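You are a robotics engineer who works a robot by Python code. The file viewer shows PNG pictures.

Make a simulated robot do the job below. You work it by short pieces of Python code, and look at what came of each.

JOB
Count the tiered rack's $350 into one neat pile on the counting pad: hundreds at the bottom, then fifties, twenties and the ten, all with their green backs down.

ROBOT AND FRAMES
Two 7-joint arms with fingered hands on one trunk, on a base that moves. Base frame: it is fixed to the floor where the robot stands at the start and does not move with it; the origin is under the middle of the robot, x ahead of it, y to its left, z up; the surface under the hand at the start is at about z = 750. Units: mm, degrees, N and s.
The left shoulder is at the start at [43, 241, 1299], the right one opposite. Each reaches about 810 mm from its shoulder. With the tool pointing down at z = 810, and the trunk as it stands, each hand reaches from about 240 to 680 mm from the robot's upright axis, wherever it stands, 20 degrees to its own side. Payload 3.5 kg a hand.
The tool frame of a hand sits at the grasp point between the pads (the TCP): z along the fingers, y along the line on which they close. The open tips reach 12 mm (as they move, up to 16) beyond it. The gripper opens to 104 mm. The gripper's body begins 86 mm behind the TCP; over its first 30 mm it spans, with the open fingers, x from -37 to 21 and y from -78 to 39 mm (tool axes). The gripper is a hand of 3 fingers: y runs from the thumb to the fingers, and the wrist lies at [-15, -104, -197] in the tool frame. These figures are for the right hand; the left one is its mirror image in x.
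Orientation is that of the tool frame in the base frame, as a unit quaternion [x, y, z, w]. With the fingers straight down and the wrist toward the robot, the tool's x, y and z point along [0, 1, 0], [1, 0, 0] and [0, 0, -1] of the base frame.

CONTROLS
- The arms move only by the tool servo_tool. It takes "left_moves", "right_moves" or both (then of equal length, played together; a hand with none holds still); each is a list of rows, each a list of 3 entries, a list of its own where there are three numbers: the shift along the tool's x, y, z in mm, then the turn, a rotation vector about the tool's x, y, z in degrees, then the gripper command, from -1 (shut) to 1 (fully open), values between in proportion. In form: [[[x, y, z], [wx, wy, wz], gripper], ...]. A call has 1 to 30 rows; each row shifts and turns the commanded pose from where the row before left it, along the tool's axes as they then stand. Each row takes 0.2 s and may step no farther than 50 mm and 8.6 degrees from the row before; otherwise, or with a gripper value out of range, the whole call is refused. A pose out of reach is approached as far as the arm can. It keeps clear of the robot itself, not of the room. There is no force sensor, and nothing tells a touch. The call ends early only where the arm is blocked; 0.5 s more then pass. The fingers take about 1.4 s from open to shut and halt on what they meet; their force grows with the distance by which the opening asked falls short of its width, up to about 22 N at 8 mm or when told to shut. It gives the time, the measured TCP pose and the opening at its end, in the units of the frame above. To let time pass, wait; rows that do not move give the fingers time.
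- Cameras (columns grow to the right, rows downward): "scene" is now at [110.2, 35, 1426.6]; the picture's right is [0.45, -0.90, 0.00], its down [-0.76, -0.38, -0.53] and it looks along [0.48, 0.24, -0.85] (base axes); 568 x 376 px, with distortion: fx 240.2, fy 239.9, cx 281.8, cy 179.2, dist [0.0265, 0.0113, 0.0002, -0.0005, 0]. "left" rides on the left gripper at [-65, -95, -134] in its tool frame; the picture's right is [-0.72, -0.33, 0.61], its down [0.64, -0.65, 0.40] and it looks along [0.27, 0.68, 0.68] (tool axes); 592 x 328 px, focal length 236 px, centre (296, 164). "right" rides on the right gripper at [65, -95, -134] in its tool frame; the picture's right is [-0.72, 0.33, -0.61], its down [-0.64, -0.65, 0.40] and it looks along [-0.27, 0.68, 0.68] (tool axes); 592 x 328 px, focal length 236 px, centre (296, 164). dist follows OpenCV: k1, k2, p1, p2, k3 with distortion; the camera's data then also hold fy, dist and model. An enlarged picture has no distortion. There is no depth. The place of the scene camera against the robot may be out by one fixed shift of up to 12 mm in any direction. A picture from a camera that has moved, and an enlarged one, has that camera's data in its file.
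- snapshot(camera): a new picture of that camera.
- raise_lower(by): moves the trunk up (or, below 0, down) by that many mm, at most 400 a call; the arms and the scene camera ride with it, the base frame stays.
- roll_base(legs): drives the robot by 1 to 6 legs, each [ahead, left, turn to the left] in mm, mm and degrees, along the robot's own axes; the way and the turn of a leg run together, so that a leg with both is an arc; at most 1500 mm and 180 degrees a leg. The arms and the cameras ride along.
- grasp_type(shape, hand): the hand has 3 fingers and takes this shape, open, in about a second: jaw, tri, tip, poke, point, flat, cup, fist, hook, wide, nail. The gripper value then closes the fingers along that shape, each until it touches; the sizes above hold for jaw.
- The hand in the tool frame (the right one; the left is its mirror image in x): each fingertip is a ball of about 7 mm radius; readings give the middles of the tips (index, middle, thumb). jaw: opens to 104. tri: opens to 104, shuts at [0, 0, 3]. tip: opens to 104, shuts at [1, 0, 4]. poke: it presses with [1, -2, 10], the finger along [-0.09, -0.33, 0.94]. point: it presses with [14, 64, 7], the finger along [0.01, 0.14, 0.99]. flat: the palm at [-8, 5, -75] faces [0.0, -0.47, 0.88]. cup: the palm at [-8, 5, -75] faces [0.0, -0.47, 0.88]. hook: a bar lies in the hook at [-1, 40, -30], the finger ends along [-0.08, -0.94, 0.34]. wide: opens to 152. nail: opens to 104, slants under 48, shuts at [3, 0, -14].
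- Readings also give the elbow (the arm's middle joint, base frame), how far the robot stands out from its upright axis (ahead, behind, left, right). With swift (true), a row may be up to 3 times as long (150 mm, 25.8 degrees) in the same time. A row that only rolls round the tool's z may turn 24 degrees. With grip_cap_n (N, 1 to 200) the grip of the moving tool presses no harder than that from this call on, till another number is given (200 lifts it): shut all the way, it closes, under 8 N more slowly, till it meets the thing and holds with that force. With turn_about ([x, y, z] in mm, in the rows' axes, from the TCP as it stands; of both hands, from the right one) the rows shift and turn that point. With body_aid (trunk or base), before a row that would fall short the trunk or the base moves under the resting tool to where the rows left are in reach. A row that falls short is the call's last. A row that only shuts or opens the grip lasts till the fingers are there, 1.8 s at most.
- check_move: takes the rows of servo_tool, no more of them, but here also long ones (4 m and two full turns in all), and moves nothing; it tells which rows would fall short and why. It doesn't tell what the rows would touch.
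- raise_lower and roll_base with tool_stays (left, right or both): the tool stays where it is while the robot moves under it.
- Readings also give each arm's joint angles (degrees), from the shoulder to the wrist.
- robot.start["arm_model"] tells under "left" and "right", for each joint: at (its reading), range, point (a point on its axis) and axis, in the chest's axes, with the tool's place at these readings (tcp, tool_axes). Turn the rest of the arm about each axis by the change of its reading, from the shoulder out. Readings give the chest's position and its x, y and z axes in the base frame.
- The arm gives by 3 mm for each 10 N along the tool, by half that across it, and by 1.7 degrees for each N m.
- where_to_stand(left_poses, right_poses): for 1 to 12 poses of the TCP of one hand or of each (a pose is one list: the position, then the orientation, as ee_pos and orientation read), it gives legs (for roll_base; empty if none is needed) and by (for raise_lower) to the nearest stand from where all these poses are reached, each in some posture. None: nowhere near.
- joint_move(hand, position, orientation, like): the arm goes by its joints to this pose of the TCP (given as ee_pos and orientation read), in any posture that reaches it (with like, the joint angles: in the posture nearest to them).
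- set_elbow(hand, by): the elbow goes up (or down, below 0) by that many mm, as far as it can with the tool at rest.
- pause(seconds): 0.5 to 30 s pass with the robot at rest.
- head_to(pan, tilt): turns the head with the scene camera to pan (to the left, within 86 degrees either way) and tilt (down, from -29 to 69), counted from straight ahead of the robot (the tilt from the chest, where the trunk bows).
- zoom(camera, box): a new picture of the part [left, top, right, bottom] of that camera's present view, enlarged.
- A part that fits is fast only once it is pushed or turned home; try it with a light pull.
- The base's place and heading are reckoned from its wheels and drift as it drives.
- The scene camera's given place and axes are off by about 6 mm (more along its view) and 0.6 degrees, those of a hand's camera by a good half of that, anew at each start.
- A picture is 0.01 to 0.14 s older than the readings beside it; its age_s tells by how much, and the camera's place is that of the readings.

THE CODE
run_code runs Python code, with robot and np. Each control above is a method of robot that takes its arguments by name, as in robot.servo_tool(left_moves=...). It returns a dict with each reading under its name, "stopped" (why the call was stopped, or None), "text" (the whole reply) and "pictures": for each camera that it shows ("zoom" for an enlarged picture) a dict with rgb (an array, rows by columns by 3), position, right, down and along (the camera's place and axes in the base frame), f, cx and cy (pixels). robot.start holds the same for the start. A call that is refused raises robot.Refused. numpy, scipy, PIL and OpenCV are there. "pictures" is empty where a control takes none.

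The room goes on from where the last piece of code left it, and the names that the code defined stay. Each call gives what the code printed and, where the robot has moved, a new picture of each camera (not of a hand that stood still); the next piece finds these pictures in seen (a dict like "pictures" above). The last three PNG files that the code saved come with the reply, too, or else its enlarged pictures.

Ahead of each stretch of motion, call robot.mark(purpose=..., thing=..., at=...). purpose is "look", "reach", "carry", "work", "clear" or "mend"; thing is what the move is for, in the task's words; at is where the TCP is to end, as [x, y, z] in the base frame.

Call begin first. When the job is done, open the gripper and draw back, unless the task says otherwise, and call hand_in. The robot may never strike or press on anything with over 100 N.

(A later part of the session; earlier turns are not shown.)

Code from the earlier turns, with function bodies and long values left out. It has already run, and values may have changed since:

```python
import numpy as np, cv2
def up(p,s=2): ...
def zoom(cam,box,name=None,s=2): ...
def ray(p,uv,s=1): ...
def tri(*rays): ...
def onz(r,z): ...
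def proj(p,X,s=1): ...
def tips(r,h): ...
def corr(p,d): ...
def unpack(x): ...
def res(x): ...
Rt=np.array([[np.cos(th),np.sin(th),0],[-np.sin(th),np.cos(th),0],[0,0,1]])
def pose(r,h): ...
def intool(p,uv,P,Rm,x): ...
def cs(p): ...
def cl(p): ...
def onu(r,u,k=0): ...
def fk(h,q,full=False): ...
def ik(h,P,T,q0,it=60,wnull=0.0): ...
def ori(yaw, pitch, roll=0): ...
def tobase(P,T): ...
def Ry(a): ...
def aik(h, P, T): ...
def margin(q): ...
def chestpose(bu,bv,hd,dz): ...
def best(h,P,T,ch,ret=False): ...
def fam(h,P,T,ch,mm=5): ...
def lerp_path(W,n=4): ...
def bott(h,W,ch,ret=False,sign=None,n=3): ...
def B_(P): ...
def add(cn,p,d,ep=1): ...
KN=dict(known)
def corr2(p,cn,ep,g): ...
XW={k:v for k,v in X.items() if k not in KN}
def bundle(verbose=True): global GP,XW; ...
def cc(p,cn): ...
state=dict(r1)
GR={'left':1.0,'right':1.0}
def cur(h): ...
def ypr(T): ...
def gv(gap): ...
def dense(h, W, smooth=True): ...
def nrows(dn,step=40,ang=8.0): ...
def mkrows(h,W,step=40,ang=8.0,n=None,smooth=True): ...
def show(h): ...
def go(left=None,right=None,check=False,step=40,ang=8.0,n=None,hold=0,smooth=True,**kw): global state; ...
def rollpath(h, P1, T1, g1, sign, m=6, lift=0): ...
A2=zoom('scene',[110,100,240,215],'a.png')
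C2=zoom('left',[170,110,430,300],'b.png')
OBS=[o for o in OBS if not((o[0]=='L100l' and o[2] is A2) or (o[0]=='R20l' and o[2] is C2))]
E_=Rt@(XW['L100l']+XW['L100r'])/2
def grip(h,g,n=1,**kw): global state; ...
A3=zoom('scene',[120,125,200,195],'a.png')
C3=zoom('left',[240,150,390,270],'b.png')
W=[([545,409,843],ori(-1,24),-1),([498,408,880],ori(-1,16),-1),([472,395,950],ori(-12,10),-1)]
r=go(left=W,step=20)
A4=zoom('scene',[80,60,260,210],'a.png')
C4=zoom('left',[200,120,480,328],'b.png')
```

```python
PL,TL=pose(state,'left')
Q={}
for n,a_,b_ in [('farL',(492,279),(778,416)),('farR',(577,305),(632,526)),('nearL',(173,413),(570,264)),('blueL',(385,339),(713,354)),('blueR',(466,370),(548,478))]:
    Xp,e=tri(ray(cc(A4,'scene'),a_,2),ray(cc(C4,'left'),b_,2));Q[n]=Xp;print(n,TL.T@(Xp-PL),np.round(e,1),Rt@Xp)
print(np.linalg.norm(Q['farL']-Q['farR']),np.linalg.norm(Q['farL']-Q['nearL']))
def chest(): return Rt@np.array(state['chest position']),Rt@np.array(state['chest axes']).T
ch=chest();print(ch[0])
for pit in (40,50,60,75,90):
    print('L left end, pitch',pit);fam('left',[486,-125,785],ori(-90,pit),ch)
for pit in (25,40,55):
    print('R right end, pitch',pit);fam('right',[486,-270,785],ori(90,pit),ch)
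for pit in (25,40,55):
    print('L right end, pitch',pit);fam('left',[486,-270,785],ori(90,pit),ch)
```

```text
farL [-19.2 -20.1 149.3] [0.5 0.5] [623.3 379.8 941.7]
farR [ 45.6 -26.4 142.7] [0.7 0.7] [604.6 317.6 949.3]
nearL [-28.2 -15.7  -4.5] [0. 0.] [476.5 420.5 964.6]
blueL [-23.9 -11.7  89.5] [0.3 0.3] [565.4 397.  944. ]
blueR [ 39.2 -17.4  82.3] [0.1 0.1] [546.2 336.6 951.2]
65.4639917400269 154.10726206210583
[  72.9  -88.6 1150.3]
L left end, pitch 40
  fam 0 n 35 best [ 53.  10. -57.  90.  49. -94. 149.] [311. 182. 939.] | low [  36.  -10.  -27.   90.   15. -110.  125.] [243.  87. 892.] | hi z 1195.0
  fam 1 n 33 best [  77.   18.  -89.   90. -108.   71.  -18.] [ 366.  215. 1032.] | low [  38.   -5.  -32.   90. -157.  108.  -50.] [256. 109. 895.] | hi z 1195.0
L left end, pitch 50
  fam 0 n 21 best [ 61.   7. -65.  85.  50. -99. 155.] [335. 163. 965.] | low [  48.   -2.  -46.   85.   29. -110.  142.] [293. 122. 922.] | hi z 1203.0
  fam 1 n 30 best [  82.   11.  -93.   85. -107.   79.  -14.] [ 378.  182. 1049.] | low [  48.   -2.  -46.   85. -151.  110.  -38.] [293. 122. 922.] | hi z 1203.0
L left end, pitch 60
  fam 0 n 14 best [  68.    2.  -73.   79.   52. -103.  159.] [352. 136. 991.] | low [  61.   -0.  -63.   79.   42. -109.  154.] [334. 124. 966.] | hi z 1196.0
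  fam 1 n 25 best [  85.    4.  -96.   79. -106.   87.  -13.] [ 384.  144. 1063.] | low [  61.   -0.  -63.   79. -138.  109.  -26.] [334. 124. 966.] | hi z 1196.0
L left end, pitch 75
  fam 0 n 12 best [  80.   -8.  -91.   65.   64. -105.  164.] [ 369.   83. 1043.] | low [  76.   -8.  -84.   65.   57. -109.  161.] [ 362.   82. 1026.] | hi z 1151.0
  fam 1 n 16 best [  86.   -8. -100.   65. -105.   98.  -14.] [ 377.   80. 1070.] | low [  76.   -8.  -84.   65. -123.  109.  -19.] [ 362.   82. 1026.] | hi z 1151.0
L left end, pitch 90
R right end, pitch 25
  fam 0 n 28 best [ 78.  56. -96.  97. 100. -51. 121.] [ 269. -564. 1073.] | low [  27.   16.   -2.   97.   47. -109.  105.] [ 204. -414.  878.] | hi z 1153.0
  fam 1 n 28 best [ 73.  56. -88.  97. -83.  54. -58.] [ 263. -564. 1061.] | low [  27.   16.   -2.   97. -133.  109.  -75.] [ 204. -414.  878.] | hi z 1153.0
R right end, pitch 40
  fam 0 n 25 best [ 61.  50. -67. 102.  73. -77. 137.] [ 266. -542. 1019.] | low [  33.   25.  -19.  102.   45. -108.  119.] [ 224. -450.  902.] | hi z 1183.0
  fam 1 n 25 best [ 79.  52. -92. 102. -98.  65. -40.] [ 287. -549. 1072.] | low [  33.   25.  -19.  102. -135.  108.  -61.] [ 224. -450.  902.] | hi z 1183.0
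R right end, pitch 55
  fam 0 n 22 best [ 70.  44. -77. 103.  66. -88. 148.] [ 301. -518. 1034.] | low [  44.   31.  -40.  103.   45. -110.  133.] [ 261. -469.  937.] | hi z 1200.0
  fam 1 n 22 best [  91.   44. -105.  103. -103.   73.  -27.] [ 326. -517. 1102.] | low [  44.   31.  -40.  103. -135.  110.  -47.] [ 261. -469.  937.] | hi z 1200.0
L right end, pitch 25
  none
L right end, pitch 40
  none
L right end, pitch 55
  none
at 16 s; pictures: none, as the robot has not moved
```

```python
HL=np.array([435,10,925.]);THL=ori(-85,5)
far=TL.T@((Q['farL']+Q['farR'])/2-PL)+[0,5,0];print(far,HL+THL@far)
FE=HL+THL@far
WL=[([455,250,945],ori(-50,12),-1),(HL,THL,-1)]
for sg in (1,):
    WR=rollpath('right',FE+[0,-40,0],ori(90,8),gv(36),sg,lift=10)
    print(np.array([w[0] for w in WR]).round().tolist())
    go(left=WL,right=WR,check=True)
fam('left',HL,THL,ch);fam('right',FE,ori(90,8),ch)
```

```text
[ 13.2 -18.3 146. ] [ 434.7 -137.6  930.5]
turn 105.76641491400531
[[416.0, -34.0, 936.0], [420.0, -52.0, 933.0], [423.0, -75.0, 933.0], [427.0, -104.0, 934.0], [431.0, -138.0, 933.0], [435.0, -178.0, 930.0]]
15 rows; every row is in reach
left fingertips at the last pose, as now bent (base frame): [[418.0, 143.0, 923.0], [401.0, 136.0, 924.0], [412.0, 139.0, 933.0]]
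right fingertips at the last pose, as now bent (base frame): [[476.0, -41.0, 872.0], [459.0, -45.0, 871.0], [466.0, -28.0, 988.0]]
  fam 0 n 26 best [  92.   65. -102.  123.  110.  -36.  134.] [ 244.  413. 1120.] | low [  24.   17.   -1.  123.   70. -107.  135.] [188. 238. 872.] | hi z 1195.0
  fam 1 n 26 best [ 68.  64. -74. 123. -79.  46. -41.] [ 228.  412. 1072.] | low [  24.   17.   -1.  123. -110.  107.  -45.] [188. 238. 872.] | hi z 1195.0
  fam 2 n 4 best [-54. 126.  36. 123. 147. -18. 104.] [ 277.  384. 1209.] | low [-58. 124.  41. 123. 138. -20. 113.] [ 271.  392. 1195.] | hi z 1269.0
  fam 3 n 7 best [-51. 129.  32. 123. -20.  16. -87.] [ 282.  376. 1222.] | low [-58. 124.  41. 123. -42.  20. -67.] [ 271.  392. 1195.] | hi z 1269.0
  fam 0 n 28 best [ 105.   53. -114.  121.  112.  -32.  139.] [ 297. -553. 1153.] | low [  30.   12.  -11.  121.   66. -109.  137.] [ 220. -389.  878.] | hi z 1226.0
  fam 1 n 28 best [ 77.  55. -80. 121. -83.  49. -34.] [ 276. -559. 1074.] | low [  30.   12.  -11.  121. -114.  109.  -43.] [ 220. -389.  878.] | hi z 1226.0
  fam 2 n 3 best [-55. 138.  40. 121. 145. -18. 112.] [ 315. -519. 1226.] | low [-58. 135.  45. 121. 135. -20. 121.] [ 312. -528. 1212.] | hi z 1239.0
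  fam 3 n 3 best [-55. 138.  40. 121. -35.  18. -68.] [ 315. -519. 1226.] | low [-58. 135.  45. 121. -45.  20. -59.] [ 312. -528. 1212.] | hi z 1239.0
at 16 s; pictures: scene
```

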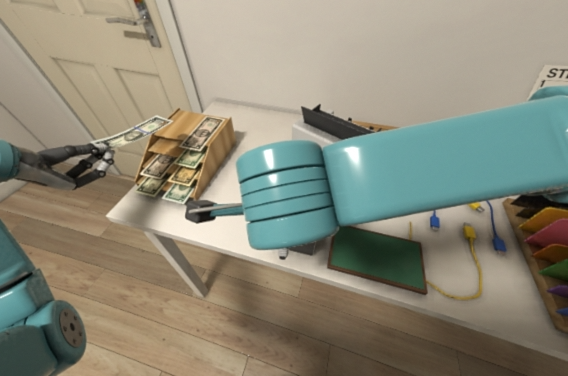

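```python
robot.mark(purpose='carry',thing='the face-up hundred, to the right hand',at=B_(HL))
WL=[([442,255,945],ori(-65,10),-1),(HL,THL,-1)]
WR=rollpath('right',FE+[0,-35,0],ori(90,8),gv(36),1,lift=10)
r=go(left=WL,right=WR,hold=1);print(r['left_fingertips'],r['right_fingertips'])
A5=zoom('scene',[220,170,440,310],'a.png')
C5=zoom('left',[200,120,480,328],'b.png')
E5=zoom('right',[112,120,392,328],'c.png')
```

```text
turn 105.76641491400531
left P [436.7  10.9 927.8] ypr [-85.    5.2  -0. ] gap 0.0 q [26.0, 32.0, -12.0, 122.0, 79.0, -91.0, 139.0] elb [192. 310. 907.]
  off by 3.4 time: 19.4
left_ee_pos: [413.0, 142.4, 927.8]
left_orientation: [-0.145, 0.724, -0.661, 0.132]
left_finger_gap: 0.0
left_shape: jaw
left_fingertips: [[-6.0, 3.5, 3.8], [11.4, 2.5, 3.5], [0.3, -7.3, 4.2]]
left_joint angles: [26.1, 32.4, -12.0, 122.3, 79.4, -91.0, 139.0]
left_elbow: [89.1, 353.3, 907.
right P [ 434.1 -174.5  928.8] ypr [90.   8.   0.1] gap 36.9 q [68.0, 59.0, -69.0, 120.0, -80.0, 55.0, -41.0] elb [ 248. -576. 1061.]
  off by 2.6 time: 19.4
left_ee_pos: [413.0, 142.4, 927.8]
left_orientation: [-0.145, 0.724, -0.661, 0.132]
left_finger_gap: 0.0
left_shape: jaw
left_fingertips: [[-6.0, 3.5, 3.8], [11.4, 2.5, 3.5], [0.3, -7.3, 4.2]]
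left_joint angles: [26.1, 32.4, -12.0, 122.3, 79.4, -91.0, 139.0]
left_elbow: [89.1, 353.3, 907.
[[-6.0, 3.5, 3.8], [11.4, 2.5, 3.5], [0.3, -7.3, 4.2]] [[6.6, 24.5, 3.0], [-10.8, 25.0, 3.3], [0.3, -24.9, 2.8]]
at 19 s; pictures: scene, right, left, a.png, b.png, c.png
```

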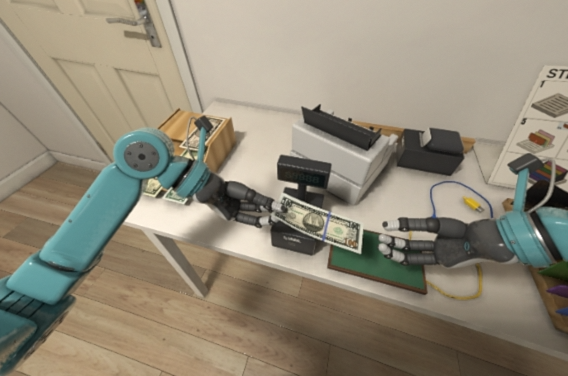

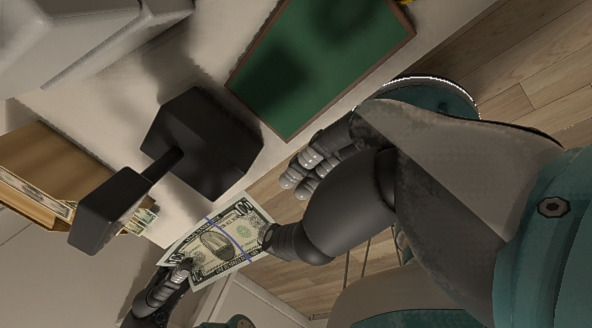

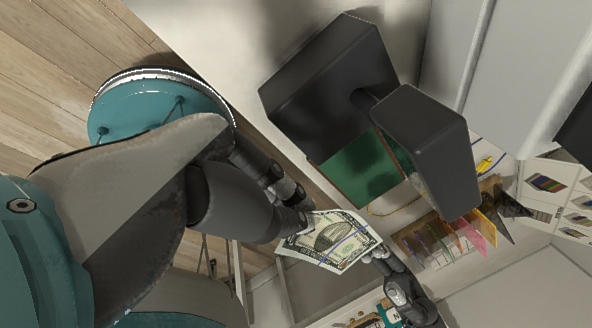

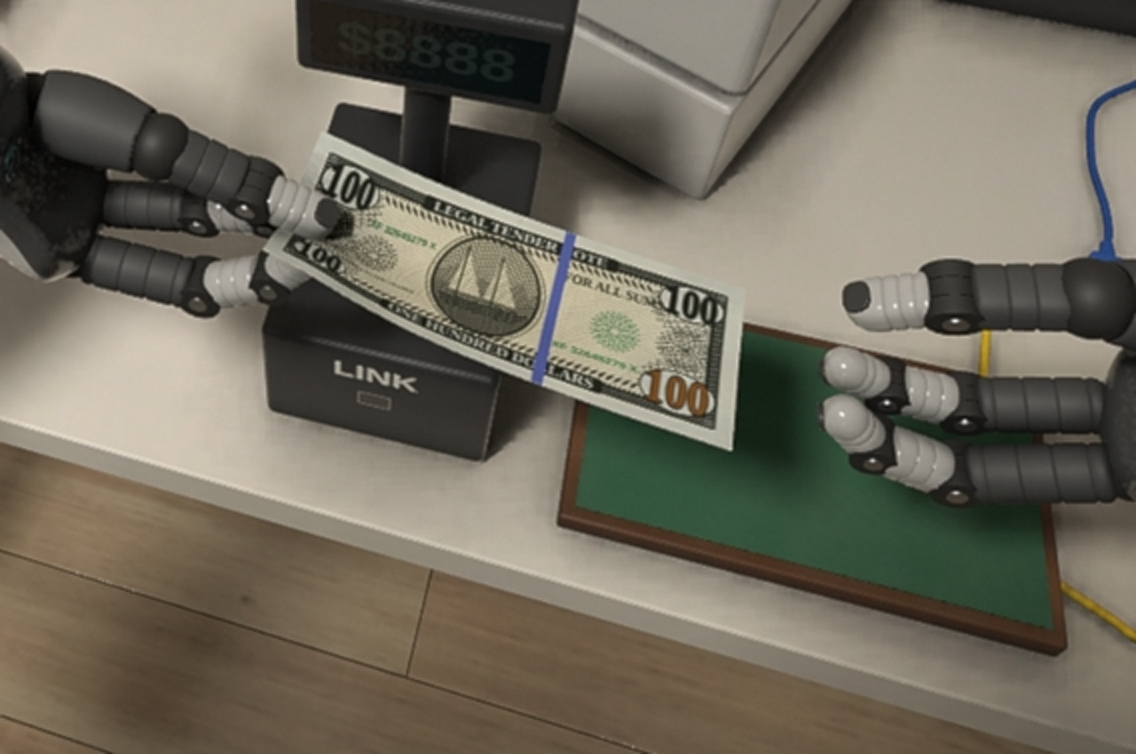

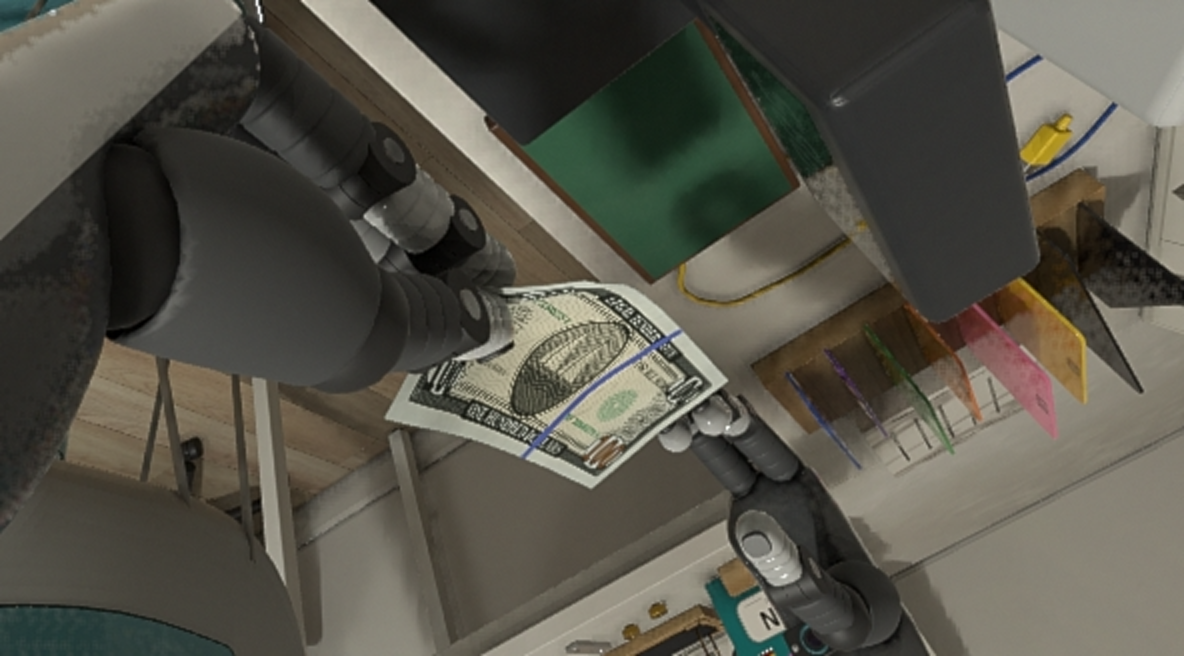

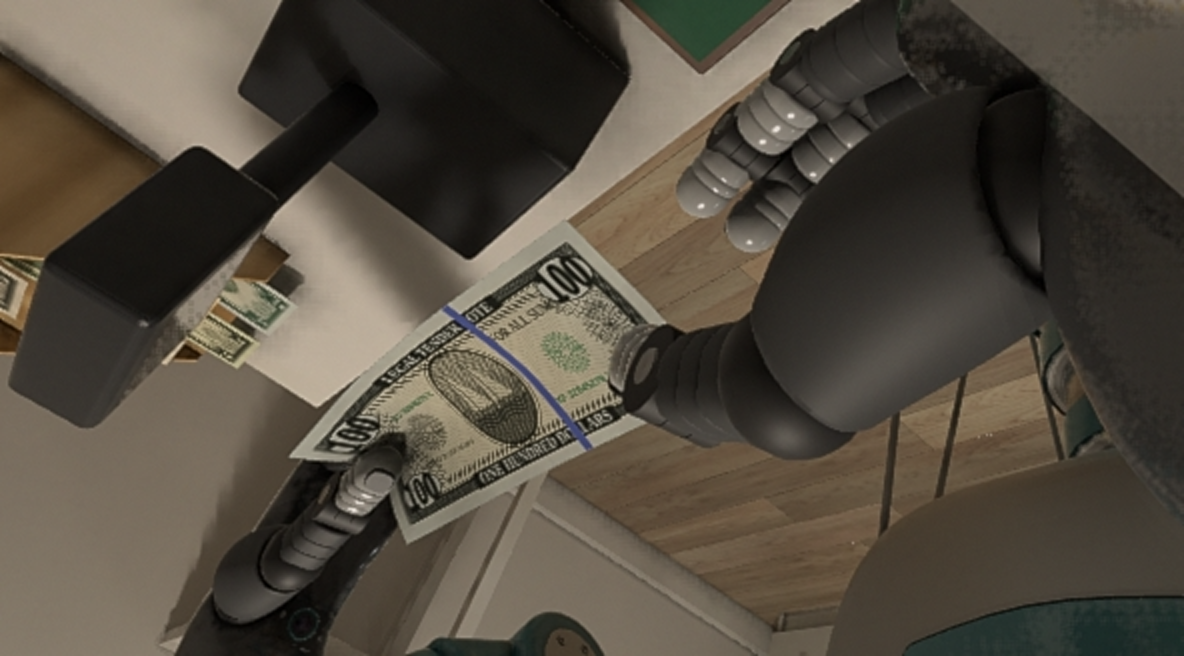

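```python
print(robot.check_move(left_moves=[[[0,0,0],[0,0,0],-1]],right_moves=[[[0,0,0],[0,0,0],GR['right']]])['text']);print(tips(state,'left'),tips(state,'right'))
F5=zoom('right',[210,0,430,150],'a.png')
G5=zoom('left',[290,110,420,225],'b.png')
```

```text
every row is in reach
left fingertips at the last pose, as now bent (base frame): [[418.0, 143.0, 923.0], [402.0, 137.0, 924.0], [412.0, 139.0, 933.0]]
right fingertips at the last pose, as now bent (base frame): [[473.0, -31.0, 905.0], [457.0, -36.0, 904.0], [465.0, -27.0, 954.0]]
[[419.9 141.5 924. ]
 [403.7 135.  925. ]
 [414.6 137.8 934.7]] [[472.9 -33.5 904.1]
 [456.2 -38.6 903.6]
 [464.9 -29.  953.1]]
at 19 s; pictures: scene, a.png, b.png
```

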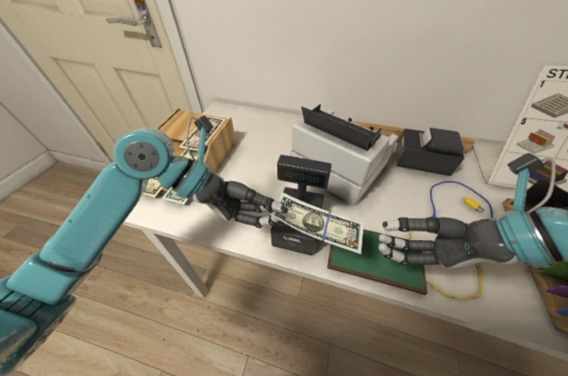

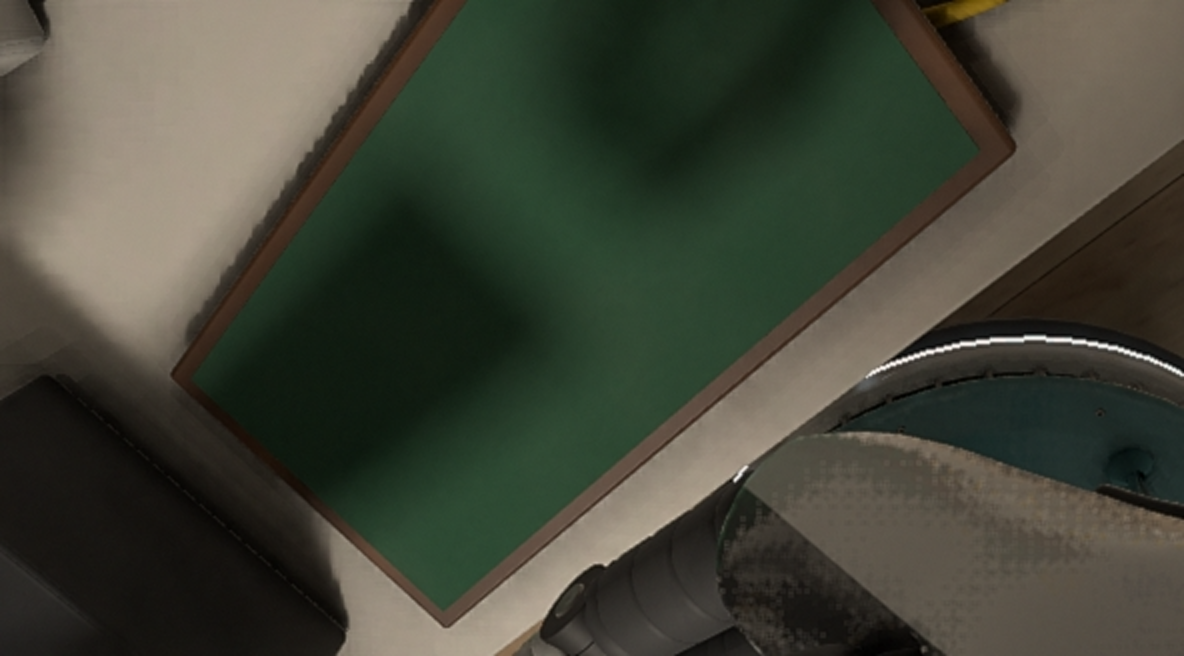

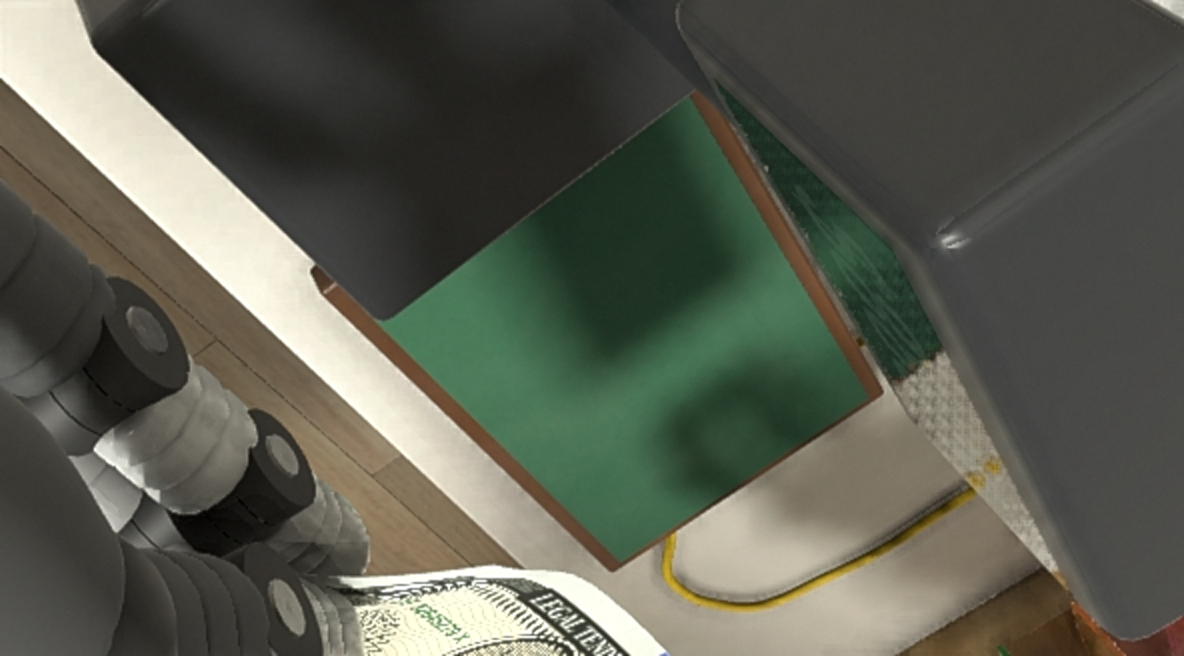

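```python
add('right',F5,{'padBL':(192,381),'padFL':(445,611),'padFR':(979,150)})
add('left',G5,{'padFR':(621,561),'padBR':(866,399)})
add('scene',A5,{'padFL':(574,509),'padFR':(1045,628),'h_fl':(744,289),'h_fr':(732,449),'h_nl':(327,133),'h_nr':(263,250),'h_bl':(570,233),'h_br':(537,384)})
add('left',C5,{'h_fl':(728,381),'h_fr':(591,489),'h_nr':(386,420),'h_bl':(681,332),'h_br':(526,457)})
add('right',E5,{'h_fl':(566,220),'h_nl':(290,457),'h_nr':(408,544),'h_bl':(446,308),'h_br':(589,448)})
tp=tips(state,'right');KN.update({'t5i':tp[0],'t5m':tp[1]})
add('scene',A5,{'t5i':(845,369),'t5m':(841,418)});add('right',E5,{'t5i':(700,194),'t5m':(750,229)})
for k in ['h_fl','h_fr','h_nl','h_nr','h_bl','h_br']: XW[k]=np.array(B_([435,-60,940]))
bundle(False)
for n in ['h_fl','h_fr','h_nl','h_nr','h_bl','h_br','L50l','L50r','L20r','R100l','R100r','R20l','R50l','tabFL','padFL','padFR','padBR','padBL','boxFR','dispTL']: print(n,Rt@XW[n])
for n,cn,p,uv,ep in OBS:
    if ep==1:
        e=proj(cc(p,cn),XW.get(n,KN.get(n)),2)[0]-uv
        if np.abs(e).max()>3: print(n,cn,e,end='; ')
```

```text
cost 63.6 199 {'scene': [1.13, -4.57, 7.6, 0.09, -0.33, 0.26], 'left': [2.06, -3.54, -2.46, -0.37, 0.03, -0.07], 'right': [2.42, 2.39, 2.47, -0.14, 0.32, 0.04], 'shift': [0.86, 1.91, -3.09], 'odo': [-2.41, -0.01, -0.04]}
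h_fl [ 458.8 -140.3  911.5]
h_fr [ 393.2 -137.1  920.7]
h_nl [463.6   9.2 943.2]
h_nr [409.6  15.4 946.5]
h_bl [462.3 -79.7 916.8]
h_br [397.9 -76.5 925.5]
L50l [540.8 440.9 796.1]
L50r [538.5 374.9 795.8]
L20r [496.7 375.4 770.6]
R100l [496.9 353.8 770.7]
R100r [494.8 288.2 770.6]
R20l [580.8 352.2 822.4]
R50l [622.8 350.5 848.1]
tabFL [422.6 474.6 751.7]
padFL [ 434.7 -106.5  762.9]
padFR [ 434.2 -295.   762.8]
padBR [ 538. -296.  763.]
padBL [ 538.6 -106.8  763.1]
boxFR [449.7 -62.3 823.4]
dispTL [519.2  34.9 958.1]
rackFRb2 scene [5.  7.2]; sideTop left [ 3.9 -6.4]; t2i scene [2.5 3. ]; t2i left [-4.6 -4.9]; padFR scene [ 6.  -0.2]; t5i right [ 5.5 -8.2]; t5m right [ 3.8 -2.7];
at 19 s; pictures: none, as the robot has not moved
```

```python
fl,fr=Rt@XW['h_fl'],Rt@XW['h_fr'];Tg=ori(87,5,5)
Pg=(fl+fr)/2+[0,0,-3]+Tg@[1.5,0,5.5];print(Pg)
robot.mark(purpose='reach',thing='the free end of the hundred',at=B_(Pg))
r=go(right=[(Pg-Tg@[0,0,16],Tg,gv(36)),(Pg,Tg,gv(26))],step=15)
A6=zoom('scene',[260,180,420,290],'a.png')
E6=zoom('right',[140,150,340,310],'b.png')
```

```text
[ 427.8 -133.3  912.5]
right P [ 429.3 -130.8  912.4] ypr [87.4  5.2  5.2] gap 29.0 q [66.0, 53.0, -72.0, 120.0, -86.0, 50.0, -31.0] elb [ 265. -553. 1039.]
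  off by 2.9 time: 20.6
left_ee_pos: [412.8, 142.8, 927.8]
left_orientation: [-0.144, 0.724, -0.661, 0.132]
left_finger_gap: 0.0
left_shape: jaw
left_fingertips: [[-6.0, 3.5, 3.8], [11.4, 2.5, 3.5], [0.3, -7.3, 4.2]]
left_joint angles: [26.1, 32.4, -12.0, 122.3, 79.5, -91.0, 139.0]
left_elbow: [89.1, 353.3, 907.
at 21 s; pictures: scene, right, a.png, b.png
```

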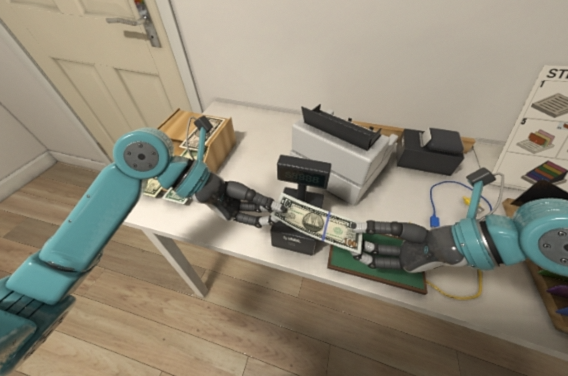

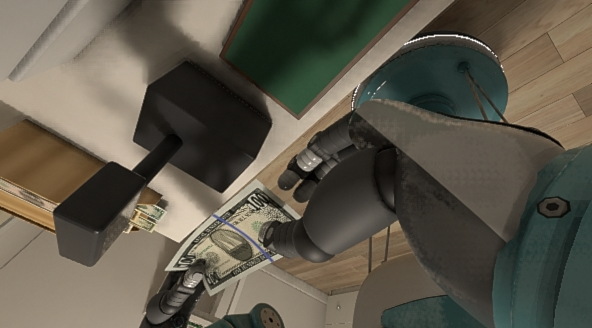

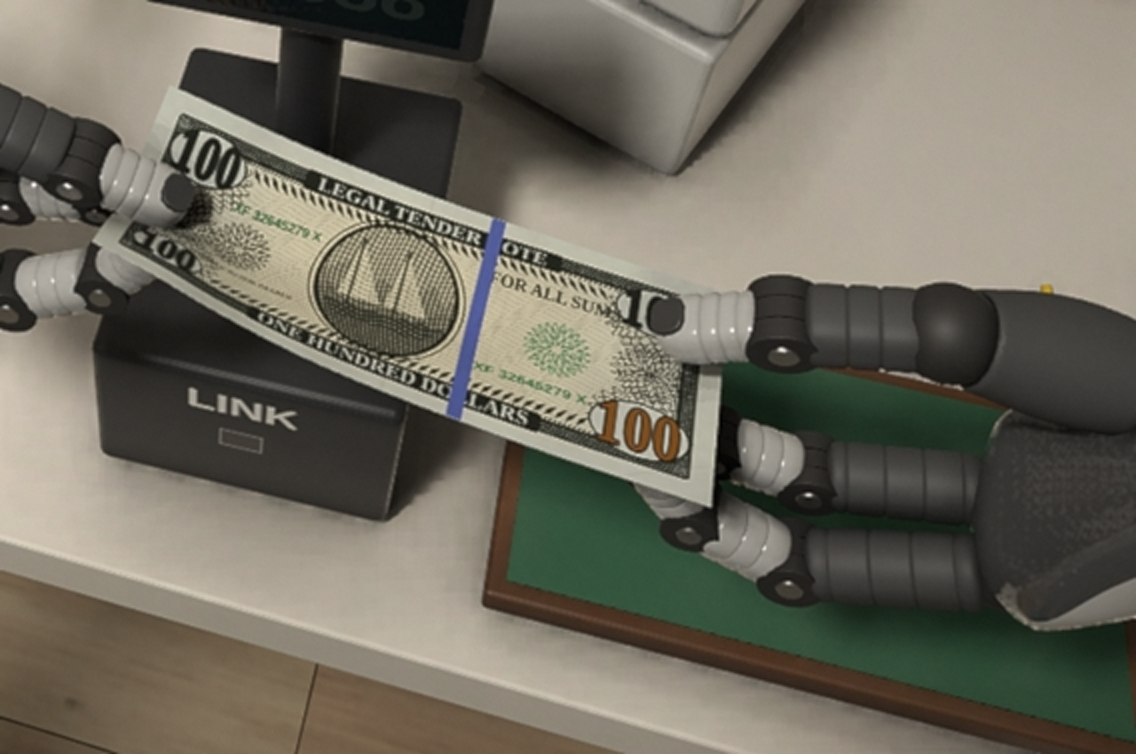

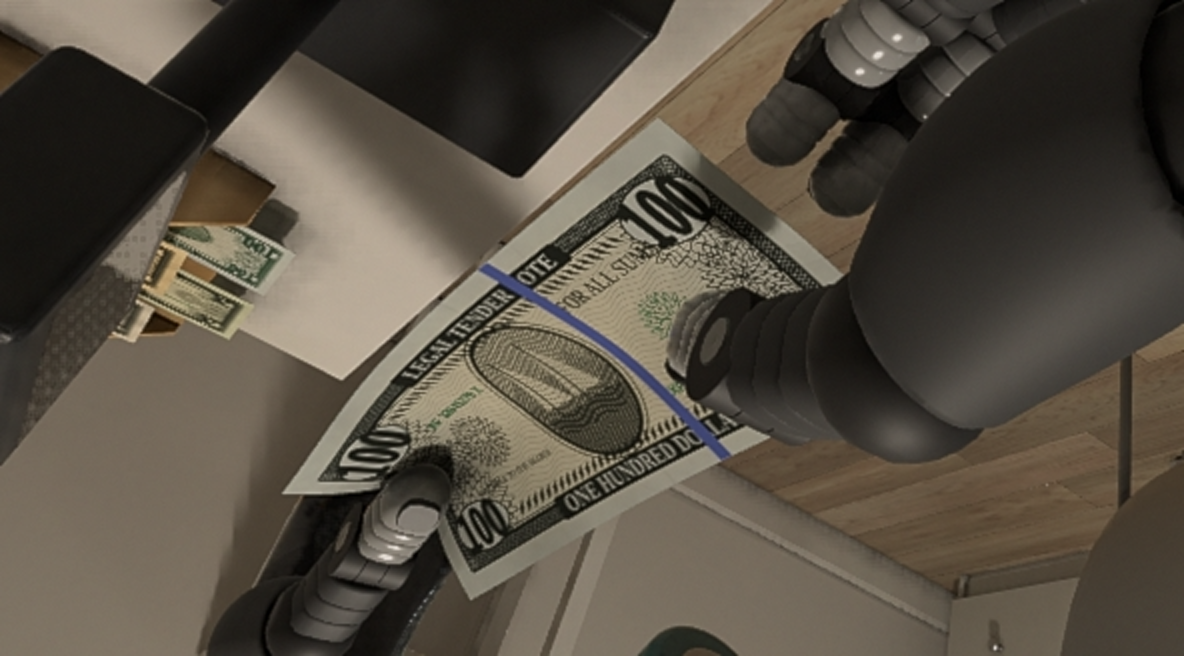

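```python
import re,ast
CMD={}
def sync(h):
    t=robot.check_move(**{h+'_moves':[[[0,0,0],[0,0,0],GR[h]]]})['text']
    tc=np.array(ast.literal_eval(t[t.index('[['):t.index(']]')+2]));d=(tc-tips(state,h)).mean(0)
    P,T=pose(state,h);CMD[h]=(Rt@(P+d),Rt@T);return Rt@d
print(sync('left'),sync('right'))
def meas(h):
    P,T=pose(state,h);return Rt@P,Rt@T
def cur(h): return CMD[h]
def show(h):
    P,T=meas(h);print(h,'P',P,'err',P-CMD[h][0],'ypr',ypr(T),'gap',state[h+'_finger_gap'],'q',np.round(state[h+'_joint angles']).astype(int).tolist(),'elb',(Rt@state[h+'_elbow']).round())
def go(left=None,right=None,check=False,step=40,ang=8.0,n=None,hold=0,smooth=True,**kw):
    global state
    hs={h:W for h,W in (('left',left),('right',right)) if W}
    nn=max(len(mkrows(h,W,step,ang,n,smooth)) for h,W in hs.items())
    rows={h:mkrows(h,W,step,ang,nn,smooth) for h,W in hs.items()}
    for h in rows: rows[h]+=[[[0,0,0],[0,0,0],rows[h][-1][2]]]*hold
    nn+=hold
    if check:
        t=robot.check_move(**{h+'_moves':v[:30] for h,v in rows.items()})['text'];print(nn,'rows;',t.split('\nleft fingertips')[0].split('\nright fingertips')[0]);return 'every row is in reach' in t
    for k in range(0,nn,30):
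        r=robot.servo_tool(**{h+'_moves':v[k:k+30] for h,v in rows.items()},**kw);state=r
        if r['stopped']: print('STOPPED',r['stopped']);break
    for h in hs:
        GR[h]=rows[h][-1][2];CMD[h]=(np.array(hs[h][-1][0],float),hs[h][-1][1]);show(h)
        if r['stopped'] or np.linalg.norm(meas(h)[0]-CMD[h][0])>5: print('  RESYNC',r['text'][:200],sync(h))
    return r
r=grip('right',-1,2,grip_cap_n=8)
robot.mark(purpose='clear',thing='the hundred, now in the right hand',at=B_([435,60,925]))
r=grip('left',gv(22),1)
P,T=cur('left')
r=go(left=[(P-T@[0,0,50],T,gv(22))],step=25)
A6=zoom('scene',[240,170,420,290],'a.png')
E6=zoom('right',[140,150,340,310],'b.png')
```

```text
[-1.4  1.7 -1.2] [-1.  -0.8  1.1]
right P [ 429.5 -131.4  912.4] err [ 1.1  0.3 -1.1] ypr [87.1  5.4  5.1] gap 0.0 q [66, 53, -72, 120, -86, 50, -31] elb [ 264. -554. 1038.]
[[5.7, 3.8, 5.2], [-10.9, 1.1, 4.8], [-0.2, -7.8, 4.8]] None
left P [436.6  11.2 927.8] err [ 1.4 -1.8  1.2] ypr [-85.1   5.1   0. ] gap 22.7 q [26, 32, -12, 122, 80, -91, 139] elb [192. 310. 907.]
[[-6.6, 17.3, 3.4], [11.5, 18.5, 4.2], [1.2, -18.4, 2.9]] None
left P [431.4  62.8 932. ] err [0.4 0.2 0.9] ypr [-85.    5.1  -0.1] gap 22.8 q [22, 37, -4, 121, 86, -93, 134] elb [170. 332. 915.]
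at 25 s; pictures: scene, right, left, a.png, b.png
```

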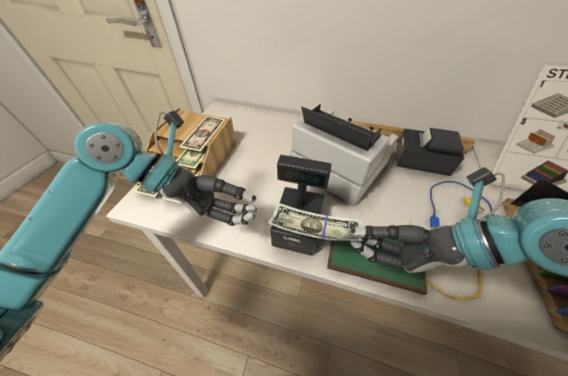

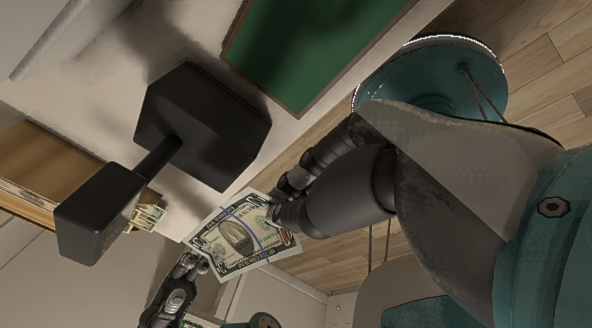

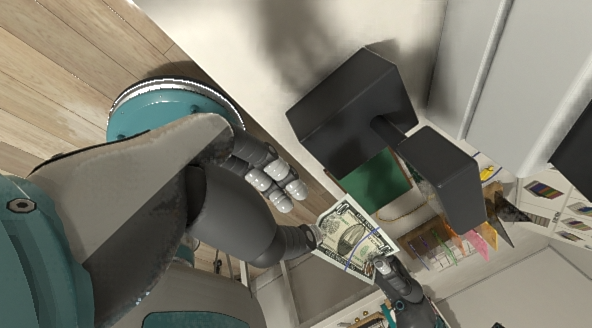

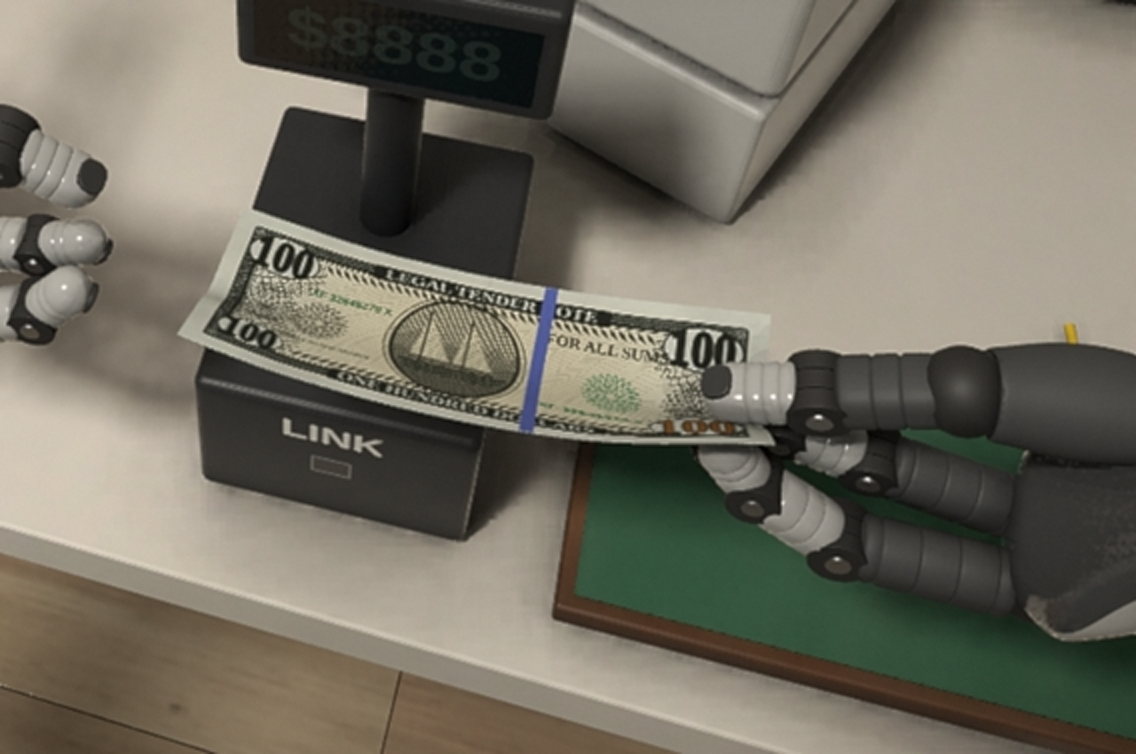

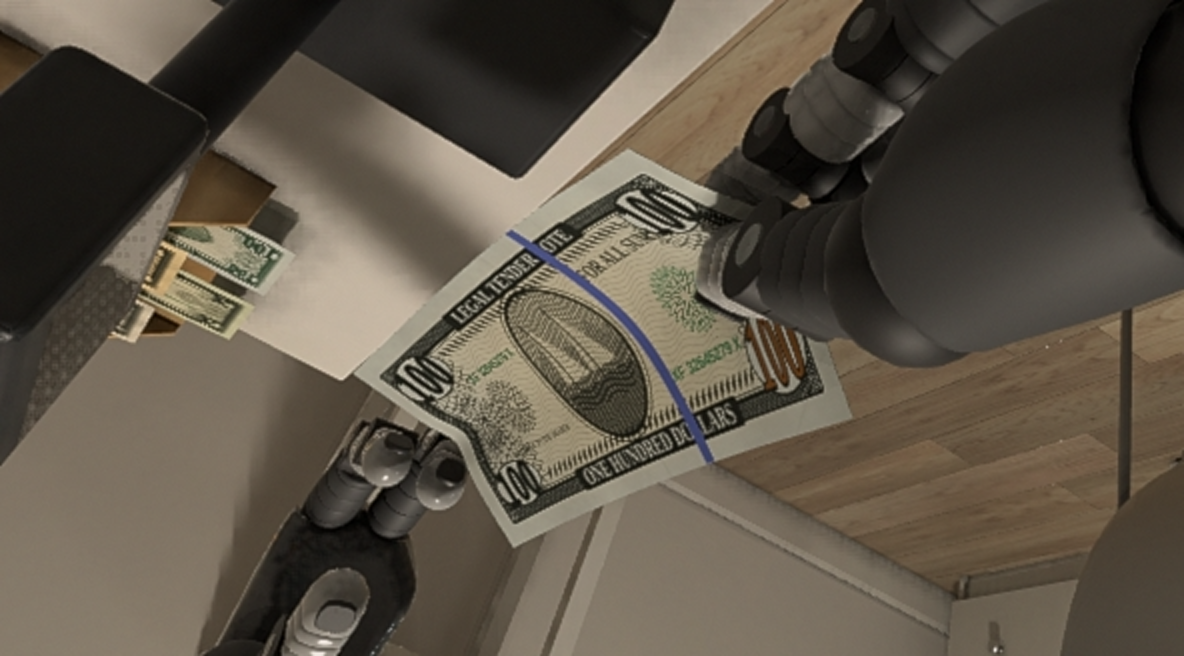

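```python
PR,TR=pose(state,'right')
def trs(pairs,h='right'):
    P,T=pose(state,h);out={}
    for n,*ob in pairs:
        Xp,e=tri(*[ray(cc(p,cn),uv,2) for p,cn,uv in ob]);out[n]=Rt@Xp;print(n,'tool',T.T@(Xp-P),np.round(e,1),'tab',Rt@Xp)
    return out
Q=trs([('farB',(A6,'scene',(250,209)),(E6,'right',(354,372))),('farF',(A6,'scene',(178,333)),(E6,'right',(514,548))),('V',(A6,'scene',(208,295)),(E6,'right',(464,441))),
('nearB',(A6,'scene',(770,314)),(E6,'right',(630,149))),('nearF',(A6,'scene',(774,445)),(E6,'right',(853,419))),('blB',(A6,'scene',(551,289)),(E6,'right',(509,232))),('blF',(A6,'scene',(525,432)),(E6,'right',(711,462)))])
C6=zoom('left',[290,180,410,295],'c.png')
```

```text
farB tool [ 26.1 -12.  149.8] [0.3 0.3] tab [464.   17.1 907.9]
farF tool [-35.9 -27.7 147.9] [0.5 0.5] tab [403.7  20.2 929.1]
V tool [ -9.1 -11.4 150.6] [0.6 0.6] tab [429.   19.9 910.4]
nearB tool [31.1 -6.  -4. ] [0. 0.] tab [ 460.8 -136.6  915.9]
nearF tool [-23.8 -21.5  -7. ] [0.3 0.3] tab [ 407.5 -135.   936.5]
blB tool [29.2  0.3 57.3] [0.2 0.2] tab [461.4 -76.1 904.1]
blF tool [-33.2 -16.1  53.4] [0. 0.] tab [400.6 -74.9 926.3]
at 25 s; pictures: c.png
```

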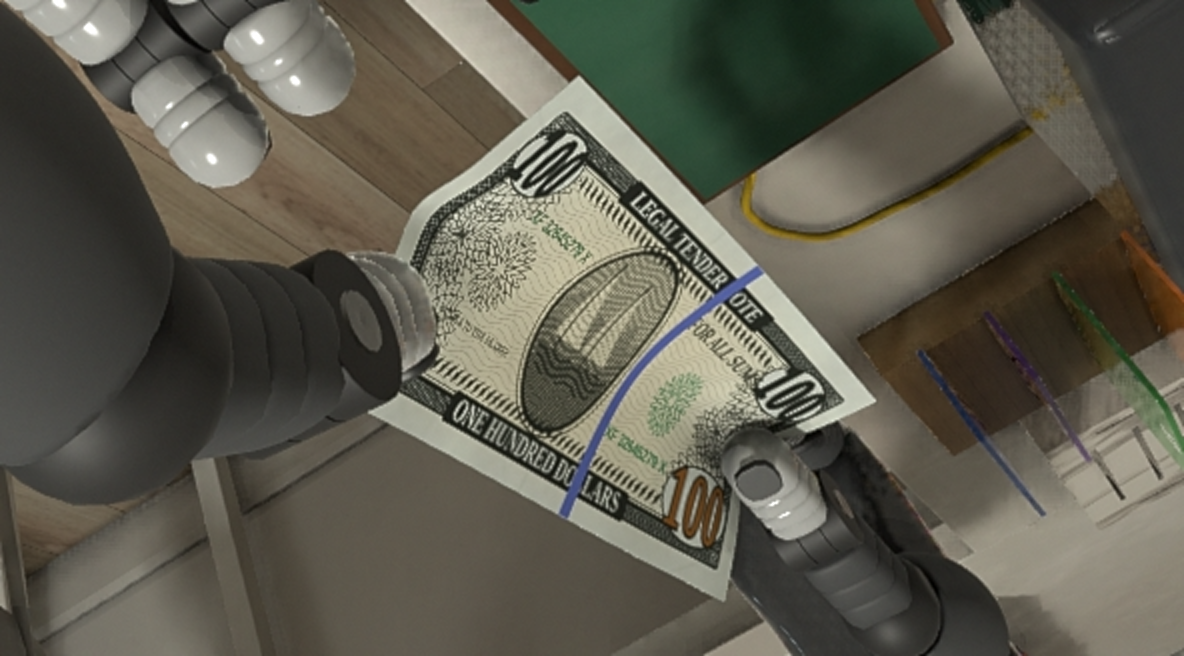

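```python
for n,a_,x in [('mPIP',(838,564),-19),('mDIP',(752,507),-18),('iPIP',(871,482),-3)]: print(n,intool(cc(A6,'scene'),a_,PR,TR,x))
PC=np.array([486.4,-204.]);ZP=763.
def placepose(farc,nearc,pitch,roll,z,vfar,u=None,yawt=90):
    # yaw and shift so that the bill's axis (tool points) lies on the pile's axis
    T=ori(90,pitch,roll);d=T@(farc-nearc);T=ori(90+yawt-np.degrees(np.arctan2(d[1],d[0])),pitch,roll)
    f=T@farc;return np.array([(u or PC[0])-f[0],vfar-f[1],z]),T
Pm,Tm=meas('right')
farc=Tm.T@((Q['farB']+Q['farF'])/2*0.5+Q['V']*0.5-Pm);nearc=Tm.T@((Q['nearB']+Q['nearF'])/2-Pm)*0.5+np.array([0,0,-3.])
P1,T1=placepose(farc,nearc,17,-7,801,PC[1]+78);print(farc,nearc,P1,ypr(T1),P1+T1@farc)
robot.mark(purpose='carry',thing='the first hundred, onto the counting pad',at=B_([P1[0],P1[1],784]))
W=[([470,-240,875],ori(88,10,0),-1),(P1,T1,-1)]
if go(right=W,check=True): r=go(right=W,step=25)
def padpics():
    return zoom('scene',[315,210,445,305],'a.png'),zoom('right',[130,130,350,310],'b.png')
A7,E7=padpics()
```

```text
mPIP [-19.   31.6 -31.2]
mDIP [-18.   16.1  -6.5]
iPIP [ -3.   14.1 -35.8]
[ -7.  -15.6 149.7] [ 1.8 -6.9 -5.7] [ 485.6 -273.8  801. ] [86.3 17.  -7. ] [ 486.4 -126.   771.3]
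6 rows; every row is in reach
right P [ 486.1 -272.3  801. ] err [0.5 1.4 0. ] ypr [85.6 16.6 -7.1] gap 0.0 q [58, 61, -72, 101, -84, 49, -65] elb [ 223. -581. 1037.]
at 27 s; pictures: scene, right, a.png, b.png
```

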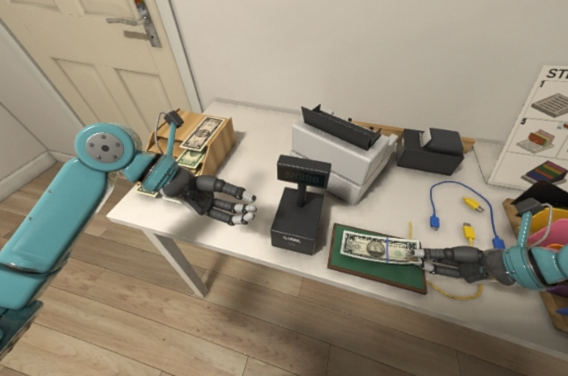

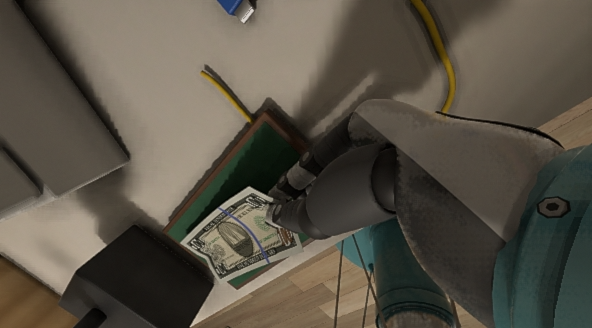

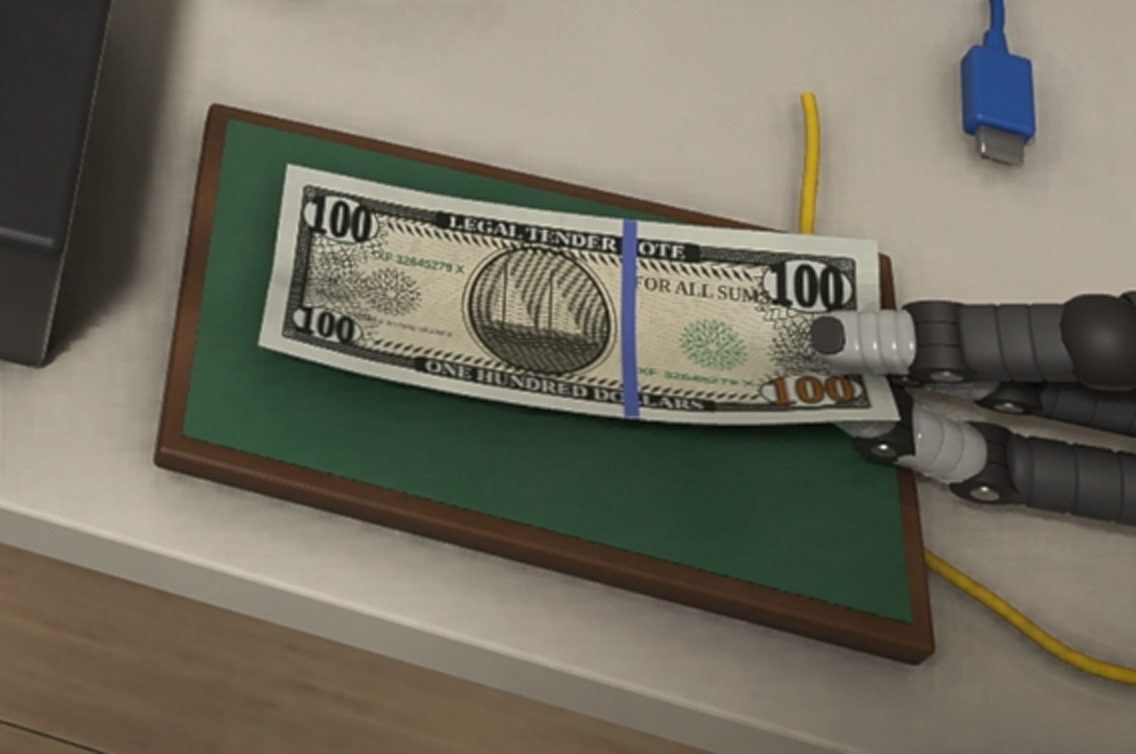

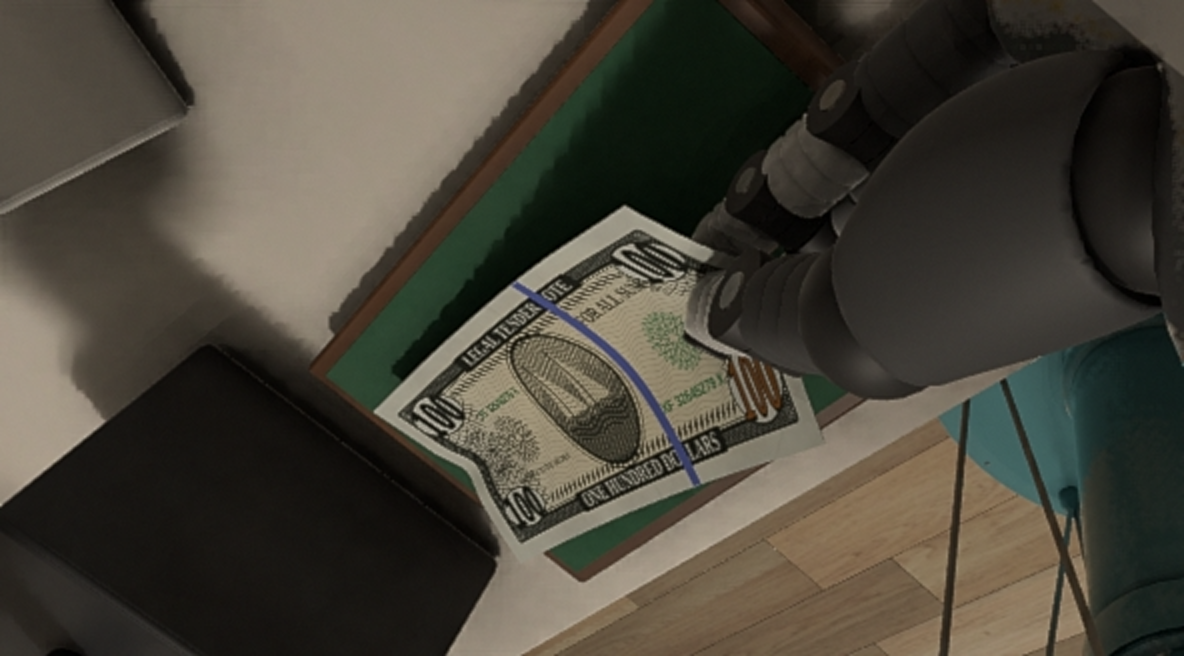

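```python
add('scene',A7,{'padBL':(227,120),'padFL':(182,436),'padFR':(911,621)})
add('right',E7,{'padBL':(326,377),'padFL':(579,573)})
bundle(False)
for n in ['tabFL','padFL','padFR','padBR','padBL']: print(n,Rt@XW[n])
Q=trs([('farB',(A7,'scene',(287,164)),(E7,'right',(373,412))),('farF',(A7,'scene',(259,344)),(E7,'right',(521,565))),
('nearB',(A7,'scene',(877,241)),(E7,'right',(625,206))),('nearF',(A7,'scene',(899,420)),(E7,'right',(824,443))),('blB',(A7,'scene',(629,220)),(E7,'right',(515,284))),('blF',(A7,'scene',(631,418)),(E7,'right',(697,485)))])
```

```text
cost 64.4 209 {'scene': [1.37, -4.71, 7.49, 0.08, -0.35, 0.27], 'left': [2.05, -3.61, -2.35, -0.38, 0.03, -0.07], 'right': [2.26, 2.46, 2.85, -0.14, 0.31, 0.07], 'shift': [1.12, 2.06, -3.51], 'odo': [-2.33, -0.13, -0.03]}
tabFL [422.6 474.5 751.7]
padFL [ 434.7 -106.2  763.2]
padFR [ 434.2 -294.6  763. ]
padBR [ 537.9 -295.6  763.2]
padBL [ 538.5 -106.6  763.3]
farB tool [ 25.2 -14.6 151.1] [0.1 0.1] tab [ 520.7 -124.7  774.8]
farF tool [-36.8 -28.9 147.3] [0. 0.] tab [ 457.5 -121.6  782.2]
nearB tool [29.7 -7.1 -3.8] [0.6 0.6] tab [ 514.6 -275.1  812.3]
nearF tool [-24.7 -21.9  -6.4] [1. 1.] tab [ 459.  -271.1  820.7]
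blB tool [28.1 -1.9 57.2] [0. 0.] tab [ 518.  -218.3  789.8]
blF tool [-34.2 -16.9  53.6] [0.7 0.7] tab [ 454.4 -214.8  797.8]
at 27 s; pictures: none, as the robot has not moved
```

```python
r=go(right=[([485.5,-273,786],ori(87,30,-6),-1)],step=6,ang=4)
A7,E7=padpics()
```

```text
right P [ 486.  -270.8  786. ] err [0.5 2.2 0. ] ypr [86.5 29.6 -6.3] gap 0.0 q [65, 57, -78, 103, -98, 57, -50] elb [ 248. -570. 1044.]
at 28 s; pictures: scene, right, a.png, b.png
```

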